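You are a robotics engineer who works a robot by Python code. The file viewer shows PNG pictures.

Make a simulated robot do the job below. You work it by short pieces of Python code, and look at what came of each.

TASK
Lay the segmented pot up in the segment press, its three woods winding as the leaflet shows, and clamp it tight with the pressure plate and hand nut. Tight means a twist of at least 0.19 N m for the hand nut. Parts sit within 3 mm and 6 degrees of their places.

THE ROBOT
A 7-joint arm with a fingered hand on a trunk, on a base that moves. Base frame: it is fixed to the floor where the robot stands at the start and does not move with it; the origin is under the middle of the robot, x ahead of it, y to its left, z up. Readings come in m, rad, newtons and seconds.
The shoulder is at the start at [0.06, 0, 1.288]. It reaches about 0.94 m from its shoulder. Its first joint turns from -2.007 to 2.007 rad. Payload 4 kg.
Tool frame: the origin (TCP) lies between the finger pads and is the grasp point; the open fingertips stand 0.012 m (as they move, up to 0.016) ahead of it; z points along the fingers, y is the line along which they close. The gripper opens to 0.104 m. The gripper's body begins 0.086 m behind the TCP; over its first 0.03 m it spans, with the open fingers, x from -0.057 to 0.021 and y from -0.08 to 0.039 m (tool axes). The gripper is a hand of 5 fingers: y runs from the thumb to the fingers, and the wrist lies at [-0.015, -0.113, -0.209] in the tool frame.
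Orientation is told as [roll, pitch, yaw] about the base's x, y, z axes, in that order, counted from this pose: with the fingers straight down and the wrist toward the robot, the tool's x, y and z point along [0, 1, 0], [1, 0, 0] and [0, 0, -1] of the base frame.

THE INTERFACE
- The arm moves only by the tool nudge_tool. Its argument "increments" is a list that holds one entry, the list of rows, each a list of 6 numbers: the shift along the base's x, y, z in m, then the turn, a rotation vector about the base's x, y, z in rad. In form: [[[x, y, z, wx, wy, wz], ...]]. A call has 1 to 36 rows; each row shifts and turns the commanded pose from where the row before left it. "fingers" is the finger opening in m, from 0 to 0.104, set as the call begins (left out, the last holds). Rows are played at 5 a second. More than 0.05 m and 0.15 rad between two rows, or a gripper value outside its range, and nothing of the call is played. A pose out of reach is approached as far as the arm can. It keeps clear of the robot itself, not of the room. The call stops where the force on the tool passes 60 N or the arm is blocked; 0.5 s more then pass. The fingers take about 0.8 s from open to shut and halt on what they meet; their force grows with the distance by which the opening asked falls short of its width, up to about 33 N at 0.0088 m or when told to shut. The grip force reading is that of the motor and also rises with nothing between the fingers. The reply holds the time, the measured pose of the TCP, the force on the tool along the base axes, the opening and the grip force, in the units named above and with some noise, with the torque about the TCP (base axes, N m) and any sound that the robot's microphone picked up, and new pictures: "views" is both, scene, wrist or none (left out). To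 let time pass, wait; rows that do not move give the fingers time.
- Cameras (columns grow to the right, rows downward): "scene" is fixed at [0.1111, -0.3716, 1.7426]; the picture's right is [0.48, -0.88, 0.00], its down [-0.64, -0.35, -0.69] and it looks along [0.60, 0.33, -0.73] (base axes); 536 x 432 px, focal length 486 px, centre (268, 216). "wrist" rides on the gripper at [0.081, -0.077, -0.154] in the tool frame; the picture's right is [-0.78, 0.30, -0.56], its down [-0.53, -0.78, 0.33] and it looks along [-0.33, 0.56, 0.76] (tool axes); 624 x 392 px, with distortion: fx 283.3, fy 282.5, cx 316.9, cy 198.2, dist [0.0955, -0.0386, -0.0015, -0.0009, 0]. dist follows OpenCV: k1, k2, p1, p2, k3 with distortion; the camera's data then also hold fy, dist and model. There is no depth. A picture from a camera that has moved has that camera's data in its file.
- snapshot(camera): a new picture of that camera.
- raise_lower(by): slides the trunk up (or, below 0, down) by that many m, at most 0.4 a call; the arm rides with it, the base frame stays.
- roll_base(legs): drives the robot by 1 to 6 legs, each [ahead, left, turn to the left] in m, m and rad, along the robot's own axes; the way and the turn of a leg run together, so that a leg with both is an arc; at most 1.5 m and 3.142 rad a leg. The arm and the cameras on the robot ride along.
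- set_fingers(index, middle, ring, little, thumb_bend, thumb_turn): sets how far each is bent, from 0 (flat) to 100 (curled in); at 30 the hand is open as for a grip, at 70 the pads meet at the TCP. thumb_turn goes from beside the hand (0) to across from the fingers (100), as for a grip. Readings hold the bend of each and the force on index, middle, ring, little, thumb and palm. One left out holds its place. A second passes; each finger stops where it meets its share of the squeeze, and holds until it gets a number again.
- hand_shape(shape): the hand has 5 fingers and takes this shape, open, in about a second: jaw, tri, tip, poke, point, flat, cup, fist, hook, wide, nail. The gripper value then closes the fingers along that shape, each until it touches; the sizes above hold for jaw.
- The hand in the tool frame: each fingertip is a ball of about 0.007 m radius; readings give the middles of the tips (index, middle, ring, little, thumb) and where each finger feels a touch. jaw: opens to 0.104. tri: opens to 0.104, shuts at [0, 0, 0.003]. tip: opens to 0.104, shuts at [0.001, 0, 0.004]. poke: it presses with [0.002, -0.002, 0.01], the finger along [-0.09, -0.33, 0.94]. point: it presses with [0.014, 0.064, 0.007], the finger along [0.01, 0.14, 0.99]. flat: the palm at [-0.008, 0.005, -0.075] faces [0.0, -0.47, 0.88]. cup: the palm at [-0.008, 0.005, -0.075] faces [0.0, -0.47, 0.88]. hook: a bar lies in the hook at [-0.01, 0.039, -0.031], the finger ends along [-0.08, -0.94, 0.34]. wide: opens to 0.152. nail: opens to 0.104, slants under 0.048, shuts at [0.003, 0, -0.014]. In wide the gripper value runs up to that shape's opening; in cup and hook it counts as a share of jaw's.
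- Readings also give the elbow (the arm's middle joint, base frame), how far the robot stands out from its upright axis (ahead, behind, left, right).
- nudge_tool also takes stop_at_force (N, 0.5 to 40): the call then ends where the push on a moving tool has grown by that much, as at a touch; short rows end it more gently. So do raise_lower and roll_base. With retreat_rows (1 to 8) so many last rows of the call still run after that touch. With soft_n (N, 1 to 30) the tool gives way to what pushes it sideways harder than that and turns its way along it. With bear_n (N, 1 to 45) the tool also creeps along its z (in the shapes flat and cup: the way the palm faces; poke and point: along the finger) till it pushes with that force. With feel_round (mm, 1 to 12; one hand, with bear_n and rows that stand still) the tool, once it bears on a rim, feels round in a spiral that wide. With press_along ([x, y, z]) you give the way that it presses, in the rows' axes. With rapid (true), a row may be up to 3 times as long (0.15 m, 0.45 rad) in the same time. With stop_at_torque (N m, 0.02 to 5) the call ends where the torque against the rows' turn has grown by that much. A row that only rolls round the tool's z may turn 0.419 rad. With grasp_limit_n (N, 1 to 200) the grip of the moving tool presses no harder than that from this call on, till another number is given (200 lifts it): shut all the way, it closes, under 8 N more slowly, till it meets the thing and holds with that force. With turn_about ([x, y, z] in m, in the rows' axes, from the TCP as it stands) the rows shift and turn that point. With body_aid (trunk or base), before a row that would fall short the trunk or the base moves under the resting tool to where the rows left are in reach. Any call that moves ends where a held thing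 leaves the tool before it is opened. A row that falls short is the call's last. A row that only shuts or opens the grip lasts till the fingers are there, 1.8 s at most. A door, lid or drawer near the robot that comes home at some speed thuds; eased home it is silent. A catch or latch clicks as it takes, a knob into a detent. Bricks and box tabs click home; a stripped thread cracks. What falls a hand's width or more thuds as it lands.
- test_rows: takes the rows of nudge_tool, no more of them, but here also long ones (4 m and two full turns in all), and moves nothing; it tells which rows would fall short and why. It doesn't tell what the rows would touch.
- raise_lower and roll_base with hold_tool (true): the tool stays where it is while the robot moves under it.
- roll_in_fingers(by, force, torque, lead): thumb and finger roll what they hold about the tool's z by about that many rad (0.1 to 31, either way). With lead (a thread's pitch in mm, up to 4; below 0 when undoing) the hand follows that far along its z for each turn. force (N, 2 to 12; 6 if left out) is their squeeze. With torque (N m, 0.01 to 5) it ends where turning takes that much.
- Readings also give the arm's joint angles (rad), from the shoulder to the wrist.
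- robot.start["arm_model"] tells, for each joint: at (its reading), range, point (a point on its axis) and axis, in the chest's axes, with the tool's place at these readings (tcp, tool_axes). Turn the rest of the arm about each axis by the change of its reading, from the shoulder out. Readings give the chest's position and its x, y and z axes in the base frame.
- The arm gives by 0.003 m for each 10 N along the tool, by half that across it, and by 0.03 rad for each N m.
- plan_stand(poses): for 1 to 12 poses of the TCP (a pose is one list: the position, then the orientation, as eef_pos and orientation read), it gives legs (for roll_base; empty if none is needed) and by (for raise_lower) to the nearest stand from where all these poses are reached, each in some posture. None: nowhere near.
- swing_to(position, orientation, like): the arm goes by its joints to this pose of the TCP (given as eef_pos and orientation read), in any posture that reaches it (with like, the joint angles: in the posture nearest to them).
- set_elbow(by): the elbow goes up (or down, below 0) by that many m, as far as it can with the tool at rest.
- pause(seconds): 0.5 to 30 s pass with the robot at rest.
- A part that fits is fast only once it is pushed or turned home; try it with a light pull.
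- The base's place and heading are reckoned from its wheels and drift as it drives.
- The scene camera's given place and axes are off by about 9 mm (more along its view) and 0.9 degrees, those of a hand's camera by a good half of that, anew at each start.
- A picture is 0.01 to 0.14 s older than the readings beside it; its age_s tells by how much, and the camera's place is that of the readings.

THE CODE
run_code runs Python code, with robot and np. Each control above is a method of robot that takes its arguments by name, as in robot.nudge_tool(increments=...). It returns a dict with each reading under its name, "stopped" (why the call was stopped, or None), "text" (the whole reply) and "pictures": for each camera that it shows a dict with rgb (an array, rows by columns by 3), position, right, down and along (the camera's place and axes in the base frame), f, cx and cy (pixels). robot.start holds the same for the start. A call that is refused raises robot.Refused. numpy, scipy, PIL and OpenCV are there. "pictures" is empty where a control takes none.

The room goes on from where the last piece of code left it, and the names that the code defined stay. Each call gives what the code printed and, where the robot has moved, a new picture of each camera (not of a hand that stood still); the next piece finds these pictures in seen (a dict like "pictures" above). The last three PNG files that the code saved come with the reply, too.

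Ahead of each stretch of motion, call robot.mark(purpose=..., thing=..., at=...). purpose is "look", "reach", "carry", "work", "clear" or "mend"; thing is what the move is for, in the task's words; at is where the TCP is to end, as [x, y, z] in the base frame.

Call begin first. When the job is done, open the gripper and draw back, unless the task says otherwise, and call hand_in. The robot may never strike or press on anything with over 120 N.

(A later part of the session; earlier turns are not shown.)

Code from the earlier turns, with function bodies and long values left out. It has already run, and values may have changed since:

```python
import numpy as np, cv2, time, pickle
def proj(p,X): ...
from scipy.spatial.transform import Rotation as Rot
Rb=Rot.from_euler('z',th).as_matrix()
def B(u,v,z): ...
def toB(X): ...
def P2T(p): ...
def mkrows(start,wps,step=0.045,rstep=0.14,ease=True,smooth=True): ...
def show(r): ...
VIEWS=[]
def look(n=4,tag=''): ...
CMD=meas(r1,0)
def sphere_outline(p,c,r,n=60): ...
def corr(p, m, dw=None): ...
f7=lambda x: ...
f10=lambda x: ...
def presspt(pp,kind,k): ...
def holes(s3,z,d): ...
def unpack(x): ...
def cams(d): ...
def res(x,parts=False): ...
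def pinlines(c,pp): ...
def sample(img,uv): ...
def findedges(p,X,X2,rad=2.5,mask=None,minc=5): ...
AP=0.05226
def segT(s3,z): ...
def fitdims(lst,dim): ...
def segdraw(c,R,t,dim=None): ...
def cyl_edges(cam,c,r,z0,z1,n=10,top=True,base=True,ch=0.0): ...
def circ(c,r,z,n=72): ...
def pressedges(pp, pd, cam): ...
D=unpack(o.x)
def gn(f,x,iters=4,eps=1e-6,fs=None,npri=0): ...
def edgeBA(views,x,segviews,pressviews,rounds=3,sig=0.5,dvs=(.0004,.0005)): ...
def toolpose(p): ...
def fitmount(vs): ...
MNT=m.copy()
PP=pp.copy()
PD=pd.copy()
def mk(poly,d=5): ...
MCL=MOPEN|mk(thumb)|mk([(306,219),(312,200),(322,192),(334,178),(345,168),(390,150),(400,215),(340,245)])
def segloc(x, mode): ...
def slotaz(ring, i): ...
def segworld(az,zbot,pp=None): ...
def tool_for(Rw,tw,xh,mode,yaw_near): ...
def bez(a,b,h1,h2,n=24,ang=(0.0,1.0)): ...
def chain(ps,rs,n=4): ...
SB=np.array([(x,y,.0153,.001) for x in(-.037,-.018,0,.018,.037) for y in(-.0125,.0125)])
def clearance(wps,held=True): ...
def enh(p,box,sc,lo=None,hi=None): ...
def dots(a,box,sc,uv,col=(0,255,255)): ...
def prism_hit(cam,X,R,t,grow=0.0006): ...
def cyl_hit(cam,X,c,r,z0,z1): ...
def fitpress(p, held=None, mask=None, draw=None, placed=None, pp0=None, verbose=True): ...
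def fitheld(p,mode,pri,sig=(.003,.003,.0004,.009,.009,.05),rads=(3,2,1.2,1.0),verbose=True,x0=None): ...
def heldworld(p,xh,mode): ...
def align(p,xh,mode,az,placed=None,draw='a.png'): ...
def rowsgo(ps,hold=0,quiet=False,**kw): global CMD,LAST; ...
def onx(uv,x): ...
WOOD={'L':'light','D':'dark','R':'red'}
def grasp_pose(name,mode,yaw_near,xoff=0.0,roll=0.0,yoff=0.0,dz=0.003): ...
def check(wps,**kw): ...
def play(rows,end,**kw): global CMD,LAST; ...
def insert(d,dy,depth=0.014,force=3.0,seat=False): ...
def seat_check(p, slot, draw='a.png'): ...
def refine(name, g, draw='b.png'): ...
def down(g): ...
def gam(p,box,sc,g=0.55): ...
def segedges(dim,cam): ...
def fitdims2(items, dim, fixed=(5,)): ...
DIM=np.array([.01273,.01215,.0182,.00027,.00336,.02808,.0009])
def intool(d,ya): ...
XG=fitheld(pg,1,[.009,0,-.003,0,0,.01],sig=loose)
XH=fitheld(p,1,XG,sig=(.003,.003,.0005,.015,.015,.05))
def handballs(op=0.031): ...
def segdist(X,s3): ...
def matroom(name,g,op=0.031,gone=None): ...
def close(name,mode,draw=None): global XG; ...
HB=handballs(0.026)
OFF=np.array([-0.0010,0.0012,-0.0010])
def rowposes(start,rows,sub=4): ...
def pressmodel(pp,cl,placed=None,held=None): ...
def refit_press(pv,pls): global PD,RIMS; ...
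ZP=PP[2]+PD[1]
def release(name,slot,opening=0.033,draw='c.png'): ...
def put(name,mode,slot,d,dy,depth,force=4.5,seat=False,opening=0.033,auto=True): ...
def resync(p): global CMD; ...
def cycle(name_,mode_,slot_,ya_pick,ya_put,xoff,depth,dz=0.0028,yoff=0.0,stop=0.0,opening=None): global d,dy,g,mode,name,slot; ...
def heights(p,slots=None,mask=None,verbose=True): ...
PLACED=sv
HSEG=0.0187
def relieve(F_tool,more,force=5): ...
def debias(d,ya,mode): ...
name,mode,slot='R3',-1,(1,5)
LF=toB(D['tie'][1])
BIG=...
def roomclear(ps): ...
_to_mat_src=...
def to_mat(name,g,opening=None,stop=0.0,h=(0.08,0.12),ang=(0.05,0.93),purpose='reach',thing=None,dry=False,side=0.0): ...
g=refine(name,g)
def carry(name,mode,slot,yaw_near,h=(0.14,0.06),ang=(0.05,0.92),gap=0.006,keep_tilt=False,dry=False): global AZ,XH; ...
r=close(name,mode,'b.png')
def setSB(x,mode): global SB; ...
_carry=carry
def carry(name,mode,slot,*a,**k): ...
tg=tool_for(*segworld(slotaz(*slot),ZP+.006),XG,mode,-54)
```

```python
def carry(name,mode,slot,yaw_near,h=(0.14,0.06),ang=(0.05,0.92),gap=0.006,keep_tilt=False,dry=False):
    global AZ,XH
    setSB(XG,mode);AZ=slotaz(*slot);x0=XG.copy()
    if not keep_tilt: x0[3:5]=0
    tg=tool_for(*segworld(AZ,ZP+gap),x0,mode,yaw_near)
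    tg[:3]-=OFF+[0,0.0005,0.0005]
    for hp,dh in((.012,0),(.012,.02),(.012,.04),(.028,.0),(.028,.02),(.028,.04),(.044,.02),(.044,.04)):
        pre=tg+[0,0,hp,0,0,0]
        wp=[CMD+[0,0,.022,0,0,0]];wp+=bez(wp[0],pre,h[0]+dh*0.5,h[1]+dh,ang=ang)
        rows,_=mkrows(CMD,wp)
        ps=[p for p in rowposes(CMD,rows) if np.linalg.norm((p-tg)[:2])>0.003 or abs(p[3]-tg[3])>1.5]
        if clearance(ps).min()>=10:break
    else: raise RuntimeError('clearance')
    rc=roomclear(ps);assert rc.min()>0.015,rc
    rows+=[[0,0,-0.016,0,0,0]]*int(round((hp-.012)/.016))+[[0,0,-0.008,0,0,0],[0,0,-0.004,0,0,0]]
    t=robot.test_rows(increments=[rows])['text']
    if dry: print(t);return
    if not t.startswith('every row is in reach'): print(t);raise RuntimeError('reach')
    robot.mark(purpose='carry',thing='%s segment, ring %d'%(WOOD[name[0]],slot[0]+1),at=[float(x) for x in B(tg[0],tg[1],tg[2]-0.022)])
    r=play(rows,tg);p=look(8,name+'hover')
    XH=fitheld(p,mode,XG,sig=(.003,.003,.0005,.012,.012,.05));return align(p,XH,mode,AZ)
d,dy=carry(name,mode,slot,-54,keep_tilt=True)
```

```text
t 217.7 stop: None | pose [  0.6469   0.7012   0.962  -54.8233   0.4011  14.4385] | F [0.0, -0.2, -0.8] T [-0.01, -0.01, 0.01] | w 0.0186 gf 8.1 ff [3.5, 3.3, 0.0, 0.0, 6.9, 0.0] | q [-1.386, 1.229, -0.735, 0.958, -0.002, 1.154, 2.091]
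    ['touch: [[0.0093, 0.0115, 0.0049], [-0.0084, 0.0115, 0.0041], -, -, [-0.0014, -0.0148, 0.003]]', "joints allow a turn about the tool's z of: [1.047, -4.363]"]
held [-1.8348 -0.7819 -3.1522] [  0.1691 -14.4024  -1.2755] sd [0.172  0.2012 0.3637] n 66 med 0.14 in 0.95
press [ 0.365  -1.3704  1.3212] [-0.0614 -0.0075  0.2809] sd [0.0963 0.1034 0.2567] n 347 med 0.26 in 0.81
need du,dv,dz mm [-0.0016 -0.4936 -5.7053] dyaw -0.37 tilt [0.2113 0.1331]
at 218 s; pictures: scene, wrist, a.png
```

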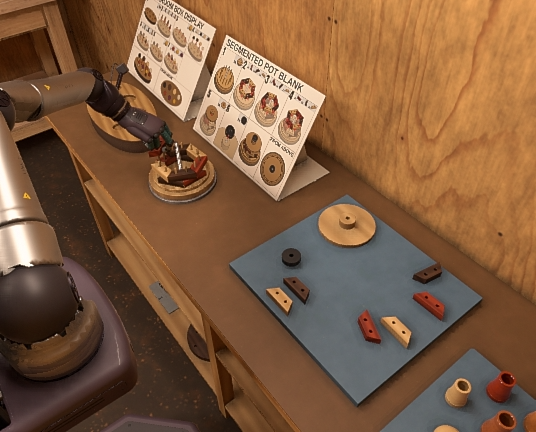

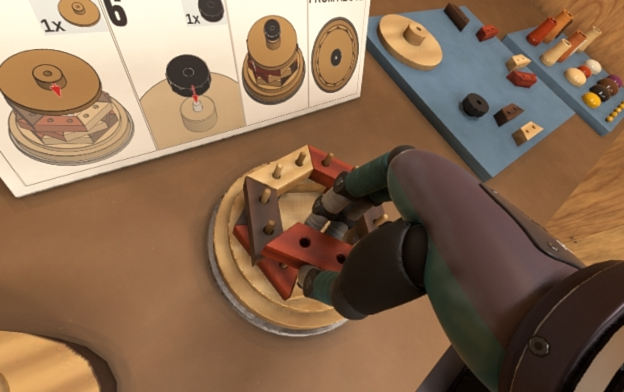

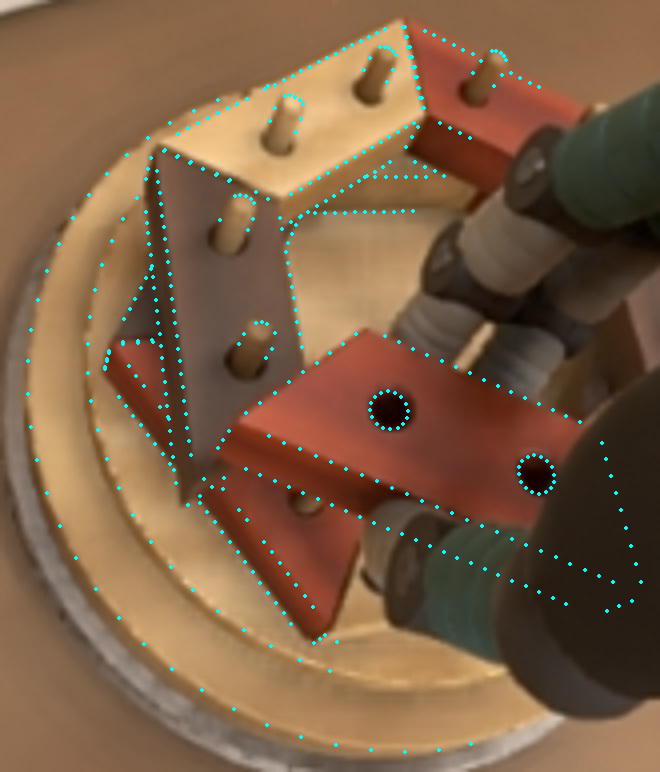

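```python
r=put(name,mode,slot,d,dy,0.027)
heights(VIEWS[-1])
```

```text
t 221.0 stop: stopped in row 14: the force on the tool changed by as much as was asked; the commanded pose now lies on the row's line, as far along as the tool got | pose [  0.6464   0.7      0.937  -54.8233   0.4011  14.3239] | F [0.3, 0.0, -0.6] T [0.02, 0.0, -0.02] | w 0.0186 gf 7.7 ff [3.6, 3.7, 0.0, 0.0, 7.3, 0.1] | q [-1.381, 1.269, -0.726, 0.955, 0.005, 1.124, 2.114]
    ['touch: [[0.009, 0.0109, 0.0034], [-0.0092, 0.0126, 0.0057], -, -, [-0.0006, -0.0137, 0.0035]]', "joints allow a turn about the tool's z of: [1.047, -4.538]", "stopped in row 14: the force on the tool changed by as much as was asked; the commanded pose now lies on the row's line, as far along as the tool got"]
held [-1.0532  0.1334 -4.065 ] [ -0.2286 -14.7648  -2.7695] sd [0.2094 0.2639 0.4748] n 68 med 0.22 in 0.78
press [ 0.4532 -0.5499  0.4296] [-0.0979 -0.0067  0.04  ] sd [0.0868 0.0925 0.1877] n 346 med 0.26 in 0.77
need du,dv,dz mm [-0.8177  1.1284 18.582 ] dyaw -2.06 tilt [0.7844 0.3122]
   resid tool [-0.0183 -1.3934 18.582 ] F tool [ 0.2938  0.0607 -0.6   ]
t 222.6 stop: None | pose [  0.6461   0.7005   0.9373 -54.8233   0.4011  14.4385] | F [-0.4, -0.3, 0.1] T [0.01, 0.0, 0.03] | w 0.0329 gf 0.0 ff [0.0, 0.0, 0.0, 0.1, 0.1, 0.0] | q [-1.384, 1.267, -0.726, 0.962, 0.003, 1.121, 2.115]
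    ["joints allow a turn about the tool's z of: [1.047, -4.538]"]
R3rel {(0, 4): (-0.8, 0.6, 13), (0, 5): (0.4, 0.5, 12), (1, 3): (0.3, 0.2, 55), (1, 4): (-1.3, 0.4, 54), (1, 2): (0.7, 0.2, 28), (1, 5): (-0.1, 0.4, 31)}
at 223 s; pictures: scene, wrist, c.png
```

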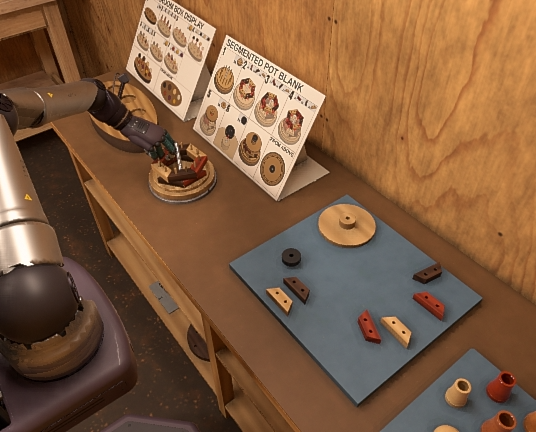

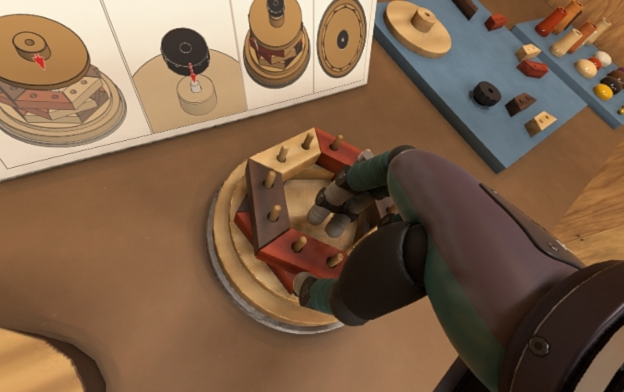

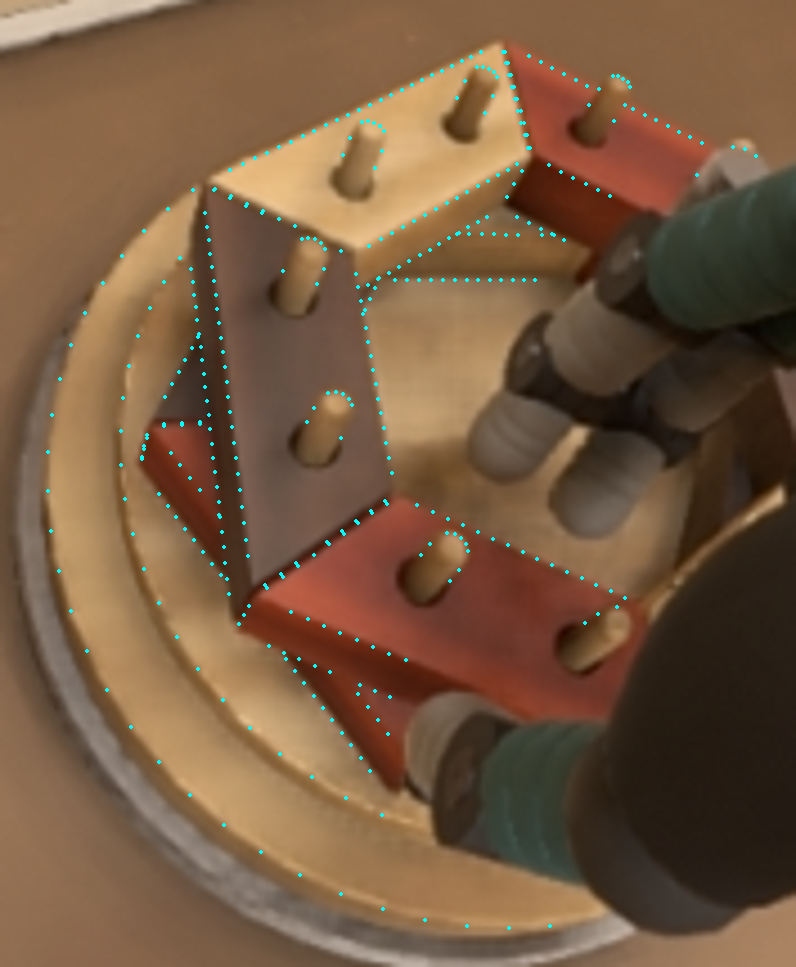

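```python
name,mode,slot='D4',-1,(2,1)
g=grasp_pose(name,mode,-100,xoff=-0.002,roll=15,dz=0.003);print(matroom(name,g,0.033))
r=to_mat(name,g,stop=0.028,h=(0.08,0.10))
g=refine(name,g,None)
r=down(g);assert not r['stopped']
r=close(name,mode,'b.png')
d,dy=carry(name,mode,slot,95,keep_tilt=True)
```

```text
{}
t 227.4 stop: None | pose [  0.9379   0.013    0.9102 -99.7432   0.0573  15.1261] | F [-0.9, 0.0, 0.1] T [0.0, 0.01, 0.0] | w 0.0329 gf 0.1 ff [0.0, 0.0, 0.0, 0.0, 0.0, 0.1] | q [-0.093, 1.477, -0.792, 0.55, 0.122, 1.044, 1.808]
    ["joints allow a turn about the tool's z of: [0.175, -1.571]"]
refine mm [-1.9901 -1.8115 -0.5388] yaw -0.208818294466397 n 64
t 230.2 stop: None | pose [  0.939    0.01     0.882  -99.7432   0.1719  15.2407] | F [0.6, -0.5, 2.8] T [-0.06, 0.05, -0.03] | w 0.0329 gf 0.0 ff [0.0, 2.7, 0.0, 0.1, 0.0, 0.1] | q [-0.082, 1.527, -0.791, 0.529, 0.12, 1.018, 1.834]
    ['touch: [-, [-0.0124, 0.0222, 0.0126], -, -, -]', "joints allow a turn about the tool's z of: [0.175, -1.571]"]
t 231.9 stop: None | pose [  0.939    0.0103   0.8819 -99.7432   0.1719  15.2407] | F [1.1, -0.7, 2.7] T [-0.05, 0.02, 0.01] | w 0.0189 gf 8.9 ff [5.3, 5.9, 0.0, 0.1, 8.3, 0.0] | q [-0.082, 1.527, -0.791, 0.529, 0.12, 1.016, 1.834]
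    ['mean force: [-0.19, -0.68, 2.9]', 'touch: [[0.0082, 0.0116, 0.004], [-0.0108, 0.0139, 0.0068], -, -, [-0.0001, -0.0141, 0.0025]]', "joints allow a turn about the tool's z of: [0.175, -1.571]"]
expected [ 0.2291 -2.0551 -2.1869] [  0.2083 -15.2402  -0.2571]
held [-1.7758 -0.1478 -3.0198] [  0.6994 -15.0808  -2.4811] sd [0.2776 0.3082 0.5605] n 68 med 0.13 in 0.85
t 238.5 stop: None | pose [ 0.6763  0.6084  0.9629 93.1144  0.2292 15.4126] | F [-0.5, 0.0, 0.2] T [-0.05, -0.02, -0.03] | w 0.0186 gf 8.0 ff [5.9, 2.7, 0.0, 0.0, 8.6, 0.0] | q [-0.009, 1.365, 1.169, 1.08, -0.513, 1.004, -0.826]
    ['touch: [[0.0075, 0.0106, 0.0036], [-0.0094, 0.0104, 0.0033], -, -, [0.0005, -0.0138, 0.0025]]', "joints allow a turn about the tool's z of: [2.967, -0.873]"]
held [-1.1099 -0.603  -2.8173] [  0.8864 -14.9397  -1.0374] sd [0.1608 0.196  0.3545] n 70 med 0.09 in 0.89
press [-0.3546 -0.4128  0.5038] [0.0383 0.0251 0.1149] sd [0.0677 0.116  0.251 ] n 352 med 0.29 in 0.79
need du,dv,dz mm [ 1.9595 -0.9844 -5.5182] dyaw 1.52 tilt [ 0.5961 -0.5133]
at 239 s; pictures: scene, wrist, b.png, a.png
```

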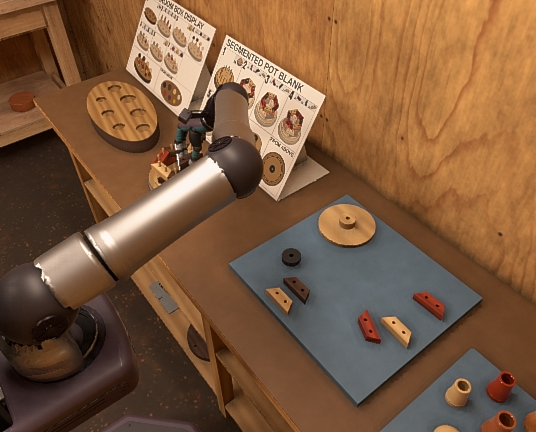

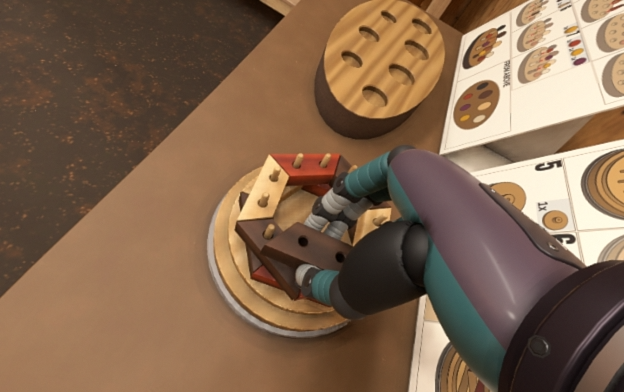

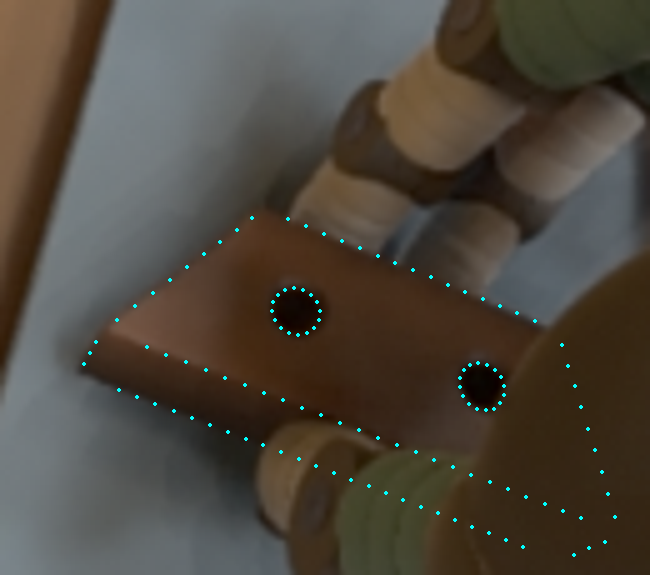

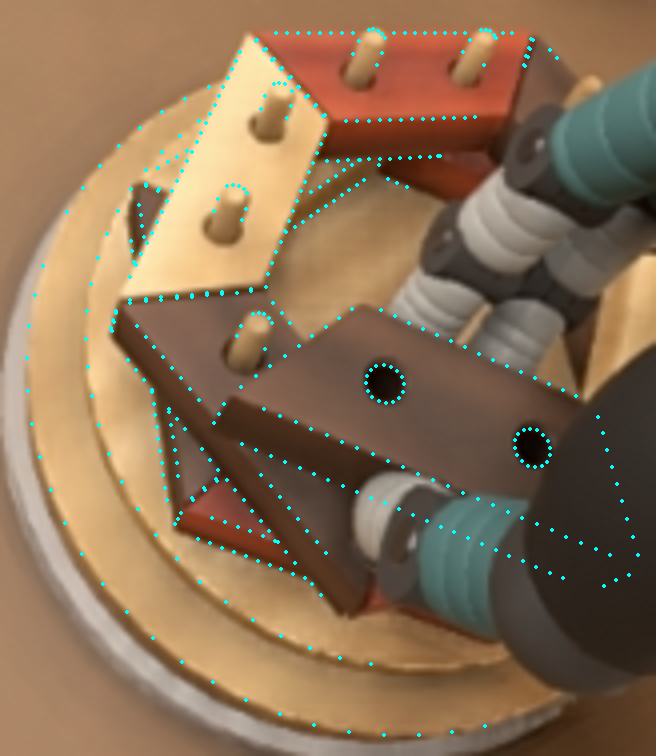

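```python
r=put(name,mode,slot,d,dy,0.0135)
heights(VIEWS[-1])
```

```text
t 241.7 stop: None | pose [ 0.6796  0.6079  0.9432 94.6614 -0.0573 15.5272] | F [1.0, 0.9, -0.4] T [0.01, -0.05, -0.04] | w 0.0192 gf 6.1 ff [5.0, 2.2, 0.1, 0.0, 6.4, 0.1] | q [-0.026, 1.405, 1.159, 1.044, -0.518, 1.018, -0.874]
    ['mean force: [-0.65, 0.25, 0.42]', 'touch: [[0.0076, 0.0111, 0.0042], [-0.0073, 0.0105, 0.0039], -, -, [0.0002, -0.0142, 0.0034]]', "joints allow a turn about the tool's z of: [2.967, -0.698]"]
held [-1.1175 -0.5631 -2.7579] [  1.0691 -14.6394  -2.5351] sd [0.2081 0.2452 0.447 ] n 68 med 0.16 in 0.76
press [ 0.89   -0.8403  0.5241] [0.0469 0.0813 0.1681] sd [0.0658 0.1074 0.2029] n 336 med 0.25 in 0.81
need du,dv,dz mm [-0.3148 -0.544  13.9639] dyaw -1.50 tilt [ 0.6266 -0.784 ]
   resid tool [ 0.3581 -0.5165 13.9639] F tool [0.6959 0.0268 0.42  ]
t 243.3 stop: None | pose [ 0.6803  0.605   0.9436 94.6614 -0.0573 15.5272] | F [0.0, 0.0, -0.3] T [0.0, 0.02, 0.03] | w 0.0326 gf 0.0 ff [0.0, 0.0, 0.1, 0.0, 0.0, 0.0] | q [-0.024, 1.407, 1.159, 1.038, -0.517, 1.021, -0.878]
    ["joints allow a turn about the tool's z of: [2.967, -0.698]"]
D4rel {(0, 1): (1.4, 0.5, 14), (0, 0): (0.3, 0.5, 14), (1, 0): (0.7, 0.3, 40), (1, 1): (1.7, 0.4, 31), (1, 4): (0.2, 0.3, 13), (1, 5): (0.3, 0.2, 50), (2, 1): (-0.1, 0.4, 42)}
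at 243 s; pictures: scene, wrist, c.png
```

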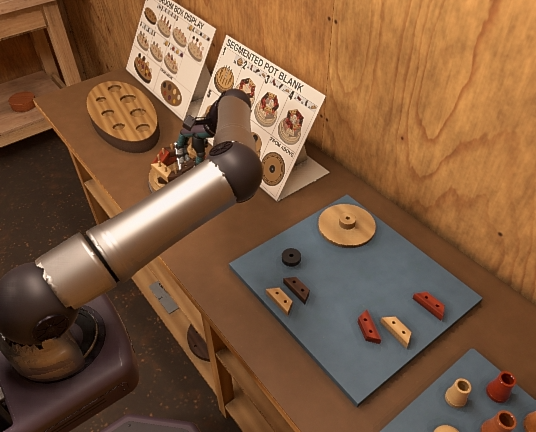

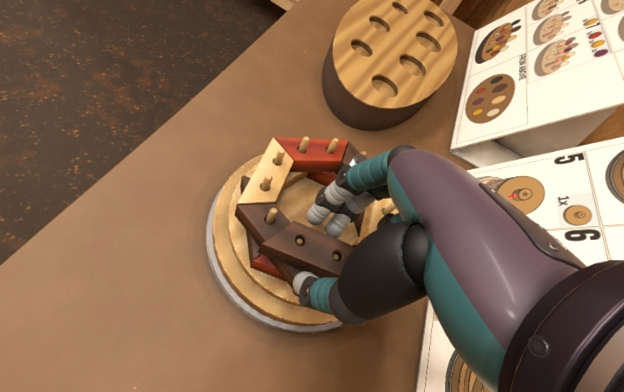

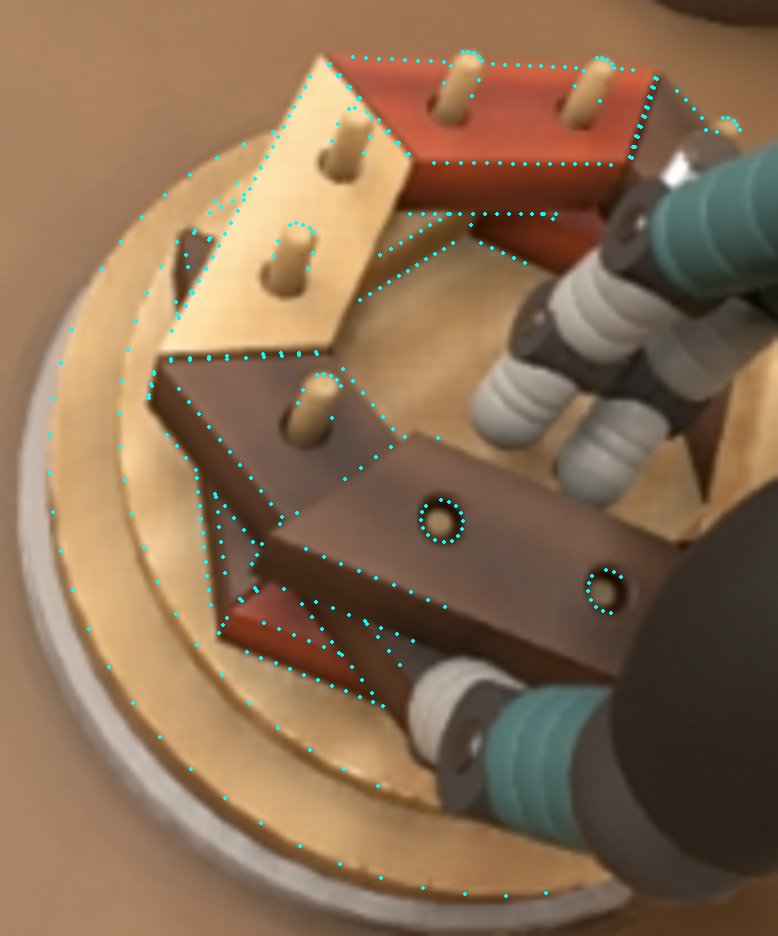

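```python
def clearance(wps,held=True):
    Bs=np.vstack([HB,SB]) if held else HB;best=[]
    cyl=[(PP[0],PP[1],PP[2]+PD[2],.005)]+[(PP[0]+PD[0]*np.cos(PP[3]+k*np.pi/6),PP[1]+PD[0]*np.sin(PP[3]+k*np.pi/6),PP[2]+PD[1],.003) for k in range(12)]
    for s_ in PLACED:
        if s_[0]==2:
            for da in(-22,-11,0,11,22):
                a=np.radians(slotaz(*s_)+da);rr=AP/np.cos(np.radians(da));cyl.append((PP[0]+rr*np.cos(a),PP[1]+rr*np.sin(a),PP[2]+3*HSEG,.013))
    cyl=np.array(cyl)
    for p in wps:
        t,R=P2T(np.r_[np.array(p[:3])+OFF,p[3:]]);X=toB(Bs[:,:3]@R.T+t)
        dh=np.maximum(np.linalg.norm(X[:,None,:2]-cyl[None,:,:2],axis=2)-cyl[None,:,3],0);dz=np.maximum(X[:,None,2]-cyl[None,:,2],0)
        best.append((np.hypot(dh,dz)-Bs[:,3:4]).min())
    return np.round(np.array(best)*1000).astype(int)
name,mode,slot='L2',1,(2,3)
g=grasp_pose(name,mode,180,xoff=0.002,dz=0.0025,yoff=-0.0003);print(g,matroom(name,g,0.0295))
to_mat(name,g,stop=0.028,dry=True,ang=(0.25,0.97))
```

```text
[  0.6329   0.1649   0.8832 180.2274   0.       0.    ] {'D3': (3.0, 0)}
every row is in reach
fingertips at the last pose, as now bent (base frame): [[0.619, -0.098, 0.907], [0.627, -0.082, 0.907], [0.661, -0.079, 0.966], [0.666, -0.069, 0.973], [0.667, -0.109, 0.908]] [0.144  0.2502] 17
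at 243 s; pictures: scene, wrist
```

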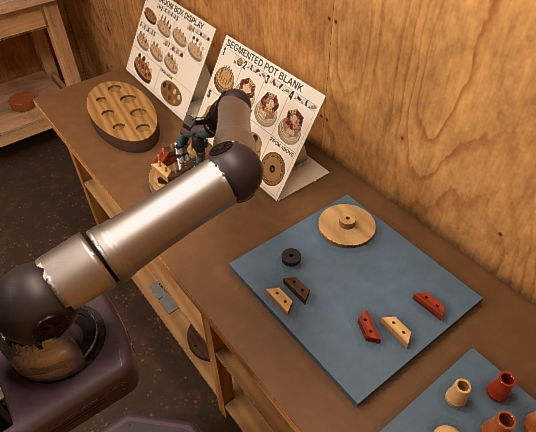

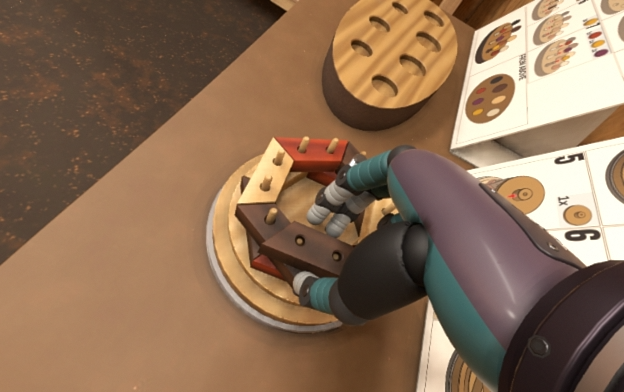

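```python
r=to_mat(name,g,stop=0.028,ang=(0.25,0.97),opening=0.0298);print(r['elbow'],r['fingertips'])
g=refine(name,g,'b.png')
r=down(g);assert not r['stopped']
r=close(name,mode)
d,dy=carry(name,mode,slot,35,ang=(0.02,0.8))
```

```text
t 247.9 stop: None | pose [  0.6288   0.1657   0.9114 180.1467   0.1146   0.4584] | F [0.7, 0.5, 0.0] T [-0.02, -0.01, 0.0] | w 0.028 gf 0.1 ff [0.0, 0.0, 0.1, 0.0, 0.0, 0.0] | q [0.712, 1.391, 1.189, 1.45, -0.96, 1.754, -2.524]
    ["joints allow a turn about the tool's z of: [6.283, -0.698]"]
[0.4337, -0.2037, 1.2426] [[0.009, 0.0217, 0.0042], [-0.0089, 0.0217, 0.0039], [-0.0253, -0.0072, -0.055], [-0.036, -0.0084, -0.0609], [-0.0001, -0.0225, 0.003]]
refine mm [ 0.6181  0.1521 -1.4957] yaw -0.032759989734159944 n 80
t 249.9 stop: None | pose [  0.6313   0.1667   0.8817 180.1467   0.2292   0.4584] | F [-0.2, -0.1, -0.7] T [0.02, 0.0, 0.03] | w 0.028 gf 0.0 ff [0.0, 0.0, 0.0, 0.0, 0.1, 0.1] | q [0.693, 1.436, 1.147, 1.424, -0.991, 1.714, -2.539]
    ["joints allow a turn about the tool's z of: [6.283, -0.698]"]
t 251.4 stop: None | pose [  0.6314   0.1667   0.8817 180.1467   0.2292   0.4584] | F [-0.2, -0.5, -1.1] T [0.01, 0.01, 0.02] | w 0.0206 gf 8.0 ff [3.8, 3.5, 0.0, 0.0, 7.4, 0.1] | q [0.693, 1.436, 1.147, 1.424, -0.991, 1.712, -2.539]
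    ['mean force: [-0.11, 0.08, 0.02]', 'touch: [[0.0081, 0.0128, 0.0038], [-0.0089, 0.0138, 0.0038], -, -, [-0.0004, -0.0116, 0.0021]]', "joints allow a turn about the tool's z of: [6.283, -0.698]"]
expected [ 2.987  -0.7365 -2.4716] [ 0.2295 -0.4582 -0.0798]
held [ 2.4306  1.2716 -3.7512] [ 0.6447 -0.0547 -0.1595] sd [0.2078 0.2815 0.4917] n 86 med 0.13 in 0.85
t 257.5 stop: None | pose [ 0.7185  0.6861  0.9615 35.3602 -0.2292  0.4011] | F [-0.4, 0.9, -0.3] T [-0.01, 0.01, -0.02] | w 0.0206 gf 8.4 ff [3.9, 3.5, 0.1, 0.1, 7.3, 0.1] | q [-0.686, 0.958, 0.15, 1.239, -0.546, 0.347, 0.567]
    ['touch: [[0.0097, 0.0136, 0.0041], [-0.0094, 0.0132, 0.0046], -, -, [0.0, -0.0121, 0.0035]]', "joints allow a turn about the tool's z of: [1.571, -1.571]"]
held [ 2.8024  0.5576 -4.3632] [ 0.5325 -0.2655  0.0542] sd [0.1411 0.18   0.2972] n 91 med 0.14 in 0.85
press [-0.3043 -1.3893  0.9327] [-0.0989 -0.1066  0.4233] sd [0.0605 0.0431 0.171 ] n 366 med 0.30 in 0.69
need du,dv,dz mm [ 0.3272 -0.8734 -6.4063] dyaw 0.77 tilt [ 0.1374 -0.7682]
at 258 s; pictures: scene, wrist, b.png, a.png
```

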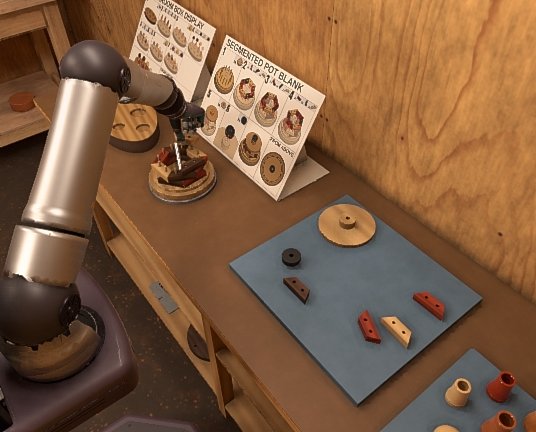

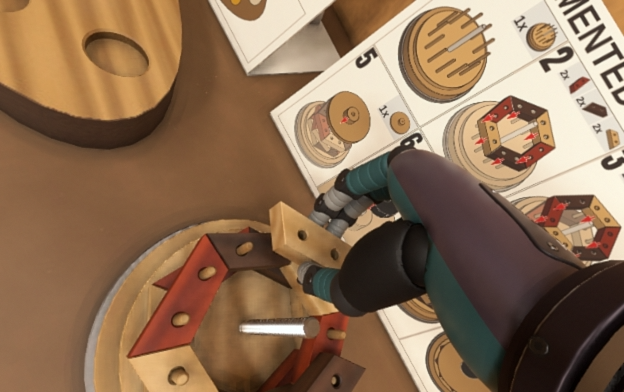

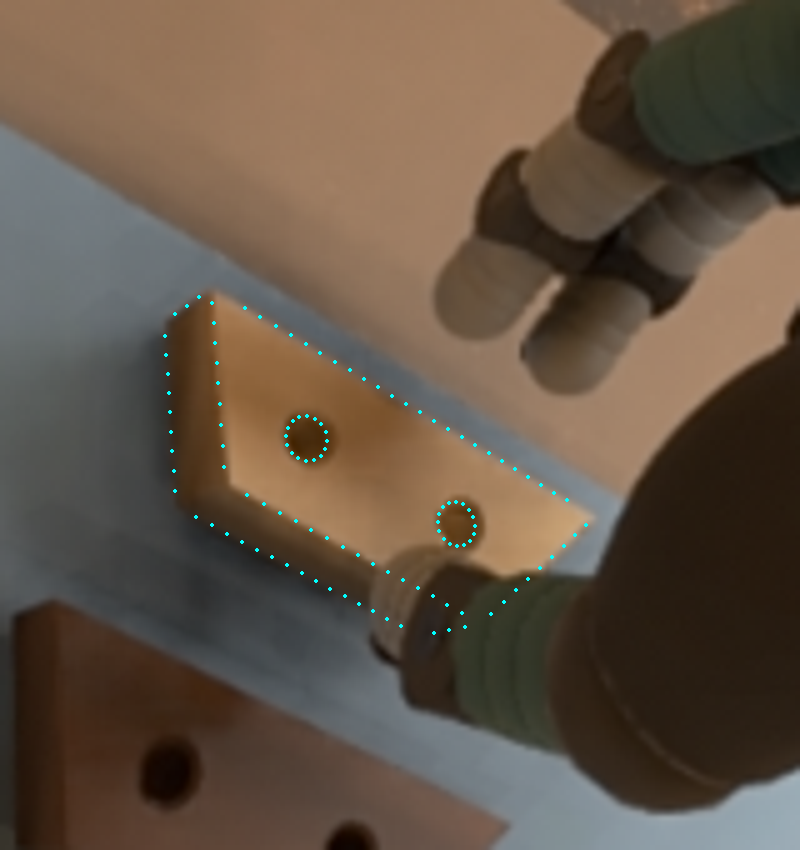

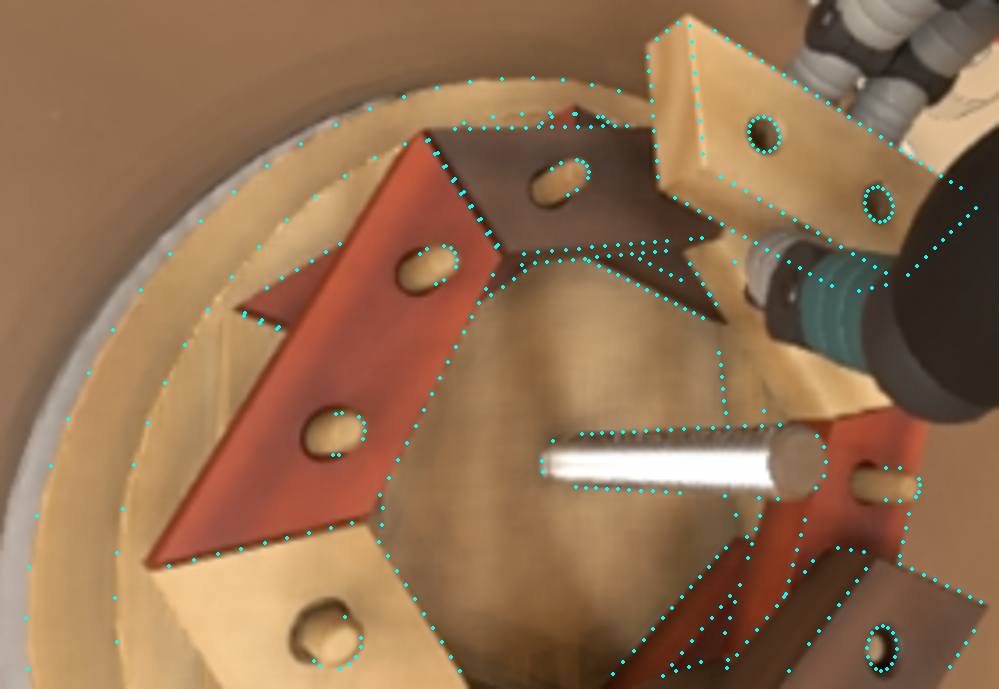

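```python
def fitpress(p,held=None,mask=None,draw=None,placed=None,pp0=None,verbose=True):
    c=corr(p,MNT);cl=toB(c['position']);mask=MCL if mask is None else mask
    P,Q,I,Wt=pressmodel(PP,cl,placed,held);k=Wt>0
    c0=np.r_[PP[:2],PP[2]+0.05]
    def mv(P,x): return ((P-c0)@Rot.from_rotvec(x[3:]).as_matrix().T+c0+x[:3])@Rb.T
    img=cv2.GaussianBlur(p['rgb'].astype(np.float32),(0,0),0.8);gx=cv2.Sobel(img,cv2.CV_32F,1,0)/8;gy=cv2.Sobel(img,cv2.CV_32F,0,1)/8
    uv=proj(c,P[k]@Rb.T);t=proj(c,Q[k]@Rb.T)-uv;t/=np.linalg.norm(t,axis=1,keepdims=True);n=np.c_[-t[:,1],t[:,0]]
    ii=np.round(uv).astype(int);ok=(ii[:,0]>8)&(ii[:,0]<616)&(ii[:,1]>8)&(ii[:,1]<384);ok[ok]&=~mask[ii[ok,1],ii[ok,0]]
    best=(-1,None);Pk=P[k][ok];n=n[ok]
    for du in np.arange(-4.5,4.6,.75):
        for dv_ in np.arange(-5.25,3.8,.75):
            u2=proj(c,(Pk+[du/1e3,dv_/1e3,0])@Rb.T)[:,None]
            sc_=np.minimum(np.linalg.norm(sample(gx,u2)[:,0]*n[:,:1]+sample(gy,u2)[:,0]*n[:,1:],axis=1),15).mean()
            if sc_>best[0]:best=(sc_,du,dv_)
    x=np.r_[best[1]/1e3,best[2]/1e3,0,0,0,0]
    for rad in(2.5,2,1.5,1.2,1.0):
        P,Q,I,Wt=pressmodel(PP,cl-x[:3],placed,None if held is None else (held[0],held[1]-Rb@x[:3]));k=Wt>0;P,Q,I,Wt=P[k],Q[k],I[k],Wt[k]
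        uv,n,w=findedges(c,mv(P,x),mv(Q,x),rad,mask,minc=2.5);w=w*Wt
        f=lambda x:np.r_[((proj(c,mv(P,x))-uv)*n).sum(1)*w/0.35,(x-[0,-.001,.0005,0,0,.0012])/[.005,.005,.001,.0012,.0012,.0012]]
        x,r_,cov=gn(f,x,1,fs=max(0.8,rad*.8),npri=6)
    e=np.abs(r_[:-6][w>0])*.35/w[w>0]
    if verbose:print('press',x[:3]*1000,np.degrees(x[3:]),'sd',np.sqrt(np.diag(cov))[:3]*1000,'n',(w>0).sum(),'med %.2f in %.2f'%(np.median(e),(e<.5).mean()))
    p['pfit']=x;p['ppts']=proj(c,mv(P,x))[w>0]
    return x
d,dy=align(VIEWS[-1],XH,mode,AZ,draw=None)
r=put(name,mode,slot,d,dy,0.0115)
heights(VIEWS[-1])
```

```text
press [-0.1954 -1.4228  0.5516] [-0.0482 -0.0477  0.1419] sd [0.0573 0.0409 0.1581] n 359 med 0.34 in 0.66
need du,dv,dz mm [ 0.59   -1.1173 -6.8037] dyaw 0.49 tilt [ 0.1877 -0.709 ]
t 259.9 stop: None | pose [ 0.7177  0.6852  0.9438 35.7613 -0.3438  0.3438] | F [1.4, -1.6, 0.8] T [0.0, 0.02, 0.02] | w 0.0206 gf 8.0 ff [3.9, 4.0, 0.0, 0.1, 7.3, 0.0] | q [-0.691, 0.99, 0.136, 1.237, -0.552, 0.314, 0.571]
    ['mean force: [0.31, -1.32, 0.72]', 'touch: [[0.0075, 0.0127, 0.0028], [-0.0093, 0.0125, 0.004], -, -, [-0.0001, -0.012, 0.0024]]', "joints allow a turn about the tool's z of: [1.571, -1.571]"]
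held [ 2.6281  0.4898 -4.6127] [ 0.2986 -0.4857 -0.1022] sd [0.1454 0.1817 0.3042] n 91 med 0.12 in 0.92
press [0.2046 0.3444 0.1542] [-0.0239 -0.0873  0.1239] sd [0.0529 0.0397 0.1525] n 306 med 0.41 in 0.60
need du,dv,dz mm [ 0.2673 -0.2368 10.6988] dyaw -0.23 tilt [ 0.2943 -0.4885]
   resid tool [-0.3487  0.077  10.6988] F tool [-1.3558  0.0165  0.72  ]
t 261.6 stop: None | pose [ 0.7192  0.688   0.9428 35.7613 -0.3438  0.3438] | F [-0.4, 0.7, 0.3] T [-0.01, 0.02, 0.02] | w 0.0315 gf 0.0 ff [0.0, 0.0, 0.0, 0.1, 0.1, 0.0] | q [-0.689, 0.998, 0.14, 1.225, -0.55, 0.319, 0.565]
    ["joints allow a turn about the tool's z of: [1.571, -1.571]"]
L2rel {(0, 4): (0.2, 0.6, 9), (0, 5): (-1.7, 0.9, 16), (1, 0): (-1.4, 0.6, 11), (1, 4): (-1.8, 0.5, 33), (1, 2): (0.9, 0.3, 11), (1, 5): (1.3, 0.4, 33), (2, 1): (1.3, 0.3, 23), (2, 3): (0.2, 0.3, 50)}
at 262 s; pictures: scene, wrist, c.png
```

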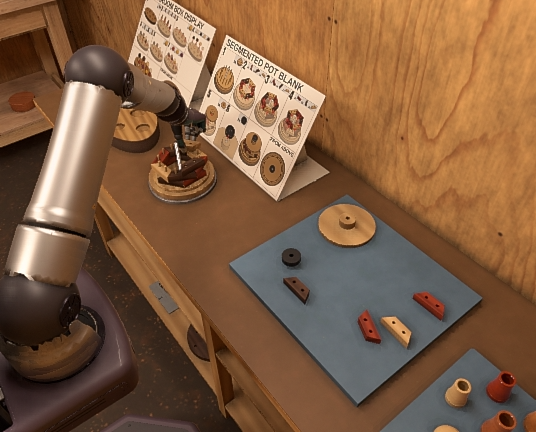

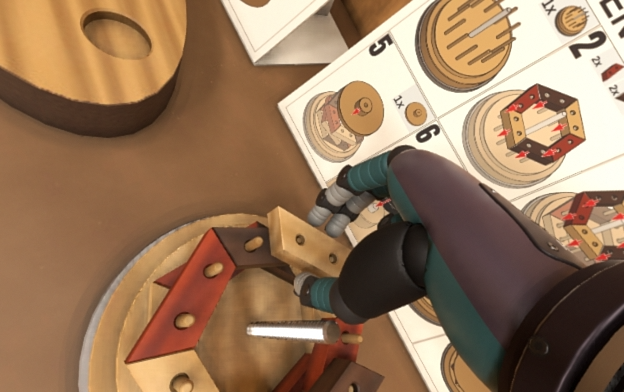

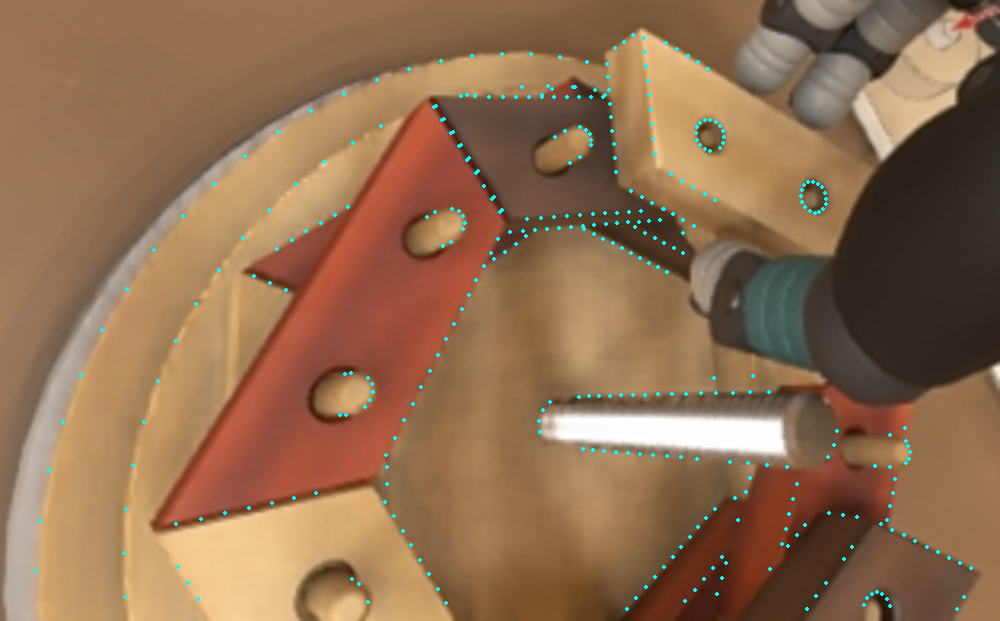

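```python
EARLY=0.0035
def insert(d,dy,depth=0.014,force=3.0,seat=False):
    gap=-d[2];base=CMD+[d[0],d[1],0,dy,0,0];free=gap-EARLY
    zs=[max(free*0.2,0.0002),max(free-0.0015,free*0.4,0.0004)];z=zs[-1]
    while z<gap+0.003: z+=0.0013;zs.append(z)
    while z<gap+depth-1e-6: z=min(z+0.003,gap+depth);zs.append(z)
    return rowsgo([base-[0,0,z,0,0,0] for z in zs],hold=2,stop_at_force=force)
name,mode,slot='D3',1,(2,4)
g=grasp_pose(name,mode,180,xoff=0.002,dz=0.0028);print(g,matroom(name,g,0.033))
r=to_mat(name,g,ang=(0.1,0.95));assert not r['stopped']
r=close(name,mode)
d,dy=carry(name,mode,slot,95,ang=(0.02,0.7),gap=0.0085)
```

```text
[  0.6814   0.165    0.8829 180.2485   0.       0.    ] {}
t 268.1 stop: None | pose [  0.6794   0.1656   0.8829 180.1467  -0.1146   0.5157] | F [-0.3, -0.7, -0.4] T [-0.02, -0.03, 0.03] | w 0.0315 gf 0.1 ff [0.1, 0.0, 0.1, 0.0, 0.1, 0.1] | q [0.592, 1.459, 1.14, 1.211, -0.991, 1.778, -2.63]
    ["joints allow a turn about the tool's z of: [3.84, -0.524]"]
t 269.4 stop: None | pose [  0.6794   0.1656   0.883  180.1467  -0.1146   0.5157] | F [0.4, 0.0, 0.1] T [0.01, 0.02, 0.0] | w 0.0192 gf 8.5 ff [3.6, 4.4, 0.1, 0.0, 8.1, 0.0] | q [0.592, 1.459, 1.14, 1.211, -0.991, 1.778, -2.63]
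    ['mean force: [0.16, 0.04, -0.03]', 'touch: [[0.0089, 0.0129, 0.0044], [-0.0084, 0.0132, 0.0037], -, -, [0.0002, -0.0121, 0.002]]', "joints allow a turn about the tool's z of: [3.84, -0.524]"]
expected [ 2.3219 -1.0032 -1.2217] [-0.1141 -0.5158 -0.1024]
held [ 1.6322  1.0615 -2.9352] [ 0.7659 -0.2582  1.5429] sd [0.2067 0.2786 0.4861] n 76 med 0.23 in 0.86
t 274.5 stop: None | pose [ 0.6719  0.7105  0.9627 97.3543 -0.1146  0.1146] | F [-0.1, 0.8, -0.2] T [-0.01, -0.01, 0.02] | w 0.02 gf 7.5 ff [3.5, 4.5, 0.1, 0.1, 8.0, 0.0] | q [-0.262, 1.3, 1.045, 0.998, -0.559, 0.812, -0.841]
    ['touch: [[0.0087, 0.0135, 0.0035], [-0.0089, 0.0123, 0.0038], -, -, [-0.0006, -0.0128, 0.0031]]', "joints allow a turn about the tool's z of: [2.618, -0.698]"]
held [ 1.2207  0.312  -3.3182] [ 0.6364 -0.1873  2.0195] sd [0.159  0.1786 0.312 ] n 89 med 0.13 in 0.89
press [-0.2372 -1.1015  0.0513] [ 0.0444 -0.0393  0.1038] sd [0.0552 0.0476 0.1829] n 359 med 0.34 in 0.64
need du,dv,dz mm [-0.9287 -0.1651 -7.6057] dyaw 0.50 tilt [ 0.9088 -0.0803]
at 274 s; pictures: scene, wrist, a.png
```

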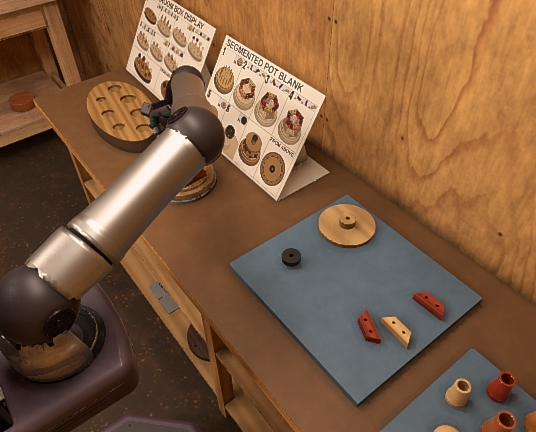

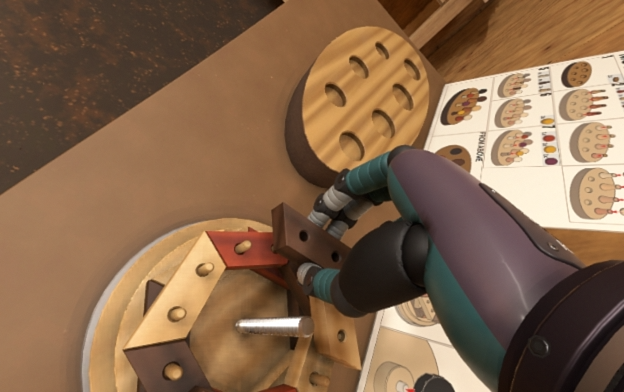

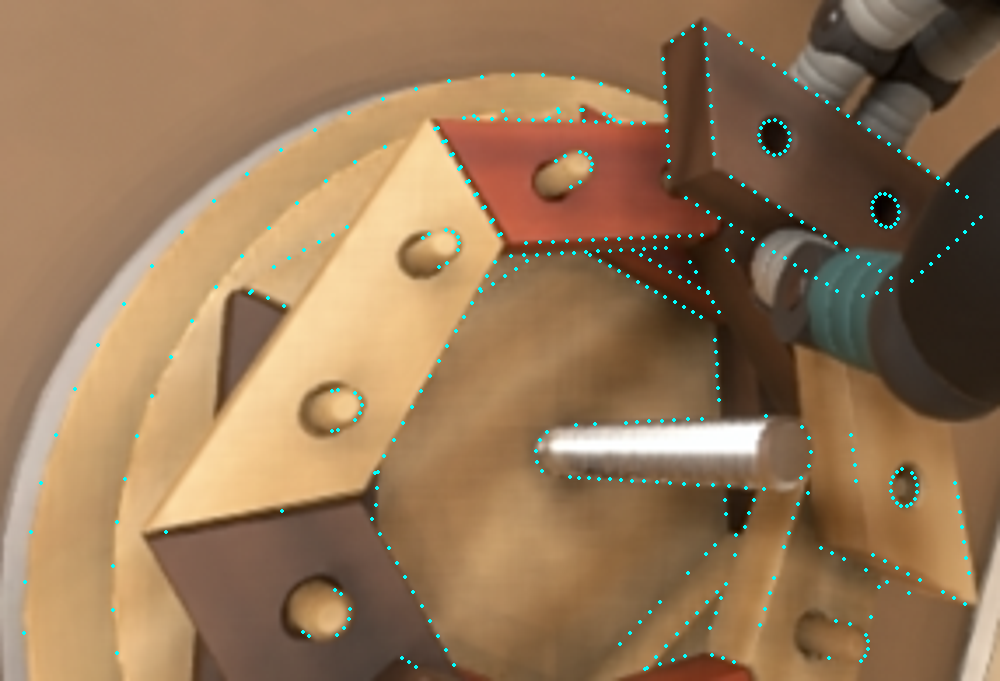

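```python
d[:2]*=1.4
r=put(name,mode,slot,d,dy,0.012)
heights(VIEWS[-1])
```

```text
t 277.4 stop: stopped in row 12: the force on the tool changed by as much as was asked; the commanded pose now lies on the row's line, as far along as the tool got | pose [ 0.6709  0.7094  0.9511 97.698  -0.2292  0.2292] | F [2.3, 1.6, -1.2] T [-0.01, -0.04, -0.03] | w 0.0201 gf 8.2 ff [4.0, 5.1, 0.0, 0.1, 7.4, 0.0] | q [-0.264, 1.318, 1.038, 0.998, -0.557, 0.801, -0.859]
    ['touch: [[0.0092, 0.0129, 0.0042], [-0.0085, 0.0123, 0.0037], -, -, [-0.0013, -0.0127, 0.0027]]', "joints allow a turn about the tool's z of: [2.618, -0.698]", "stopped in row 12: the force on the tool changed by as much as was asked; the commanded pose now lies on the row's line, as far along as the tool got"]
held [ 1.5549  0.3122 -3.5321] [-0.1238 -1.9555  1.9515] sd [0.1709 0.1951 0.3411] n 88 med 0.17 in 0.88
press [ 0.3279  0.434  -0.4969] [ 0.0757 -0.0741  0.1466] sd [0.0566 0.0487 0.1611] n 330 med 0.34 in 0.62
need du,dv,dz mm [-0.1316 -0.2526  4.2453] dyaw -0.12 tilt [-0.1301  1.5983]
   resid tool [ 0.1642 -0.2327  4.2453] F tool [-1.7774  2.1659 -1.2   ]
NOT RELEASED
D3ins {(0, 5): (0.4, 0.7, 9), (0, 0): (-0.6, 0.8, 16), (1, 3): (0.9, 0.3, 12), (1, 0): (-1.4, 0.4, 33), (1, 1): (-0.0, 1.4, 10), (1, 4): (0.6, 0.6, 9), (1, 5): (-1.4, 0.4, 45), (2, 3): (0.6, 0.2, 37)}
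at 277 s; pictures: scene, wrist
```

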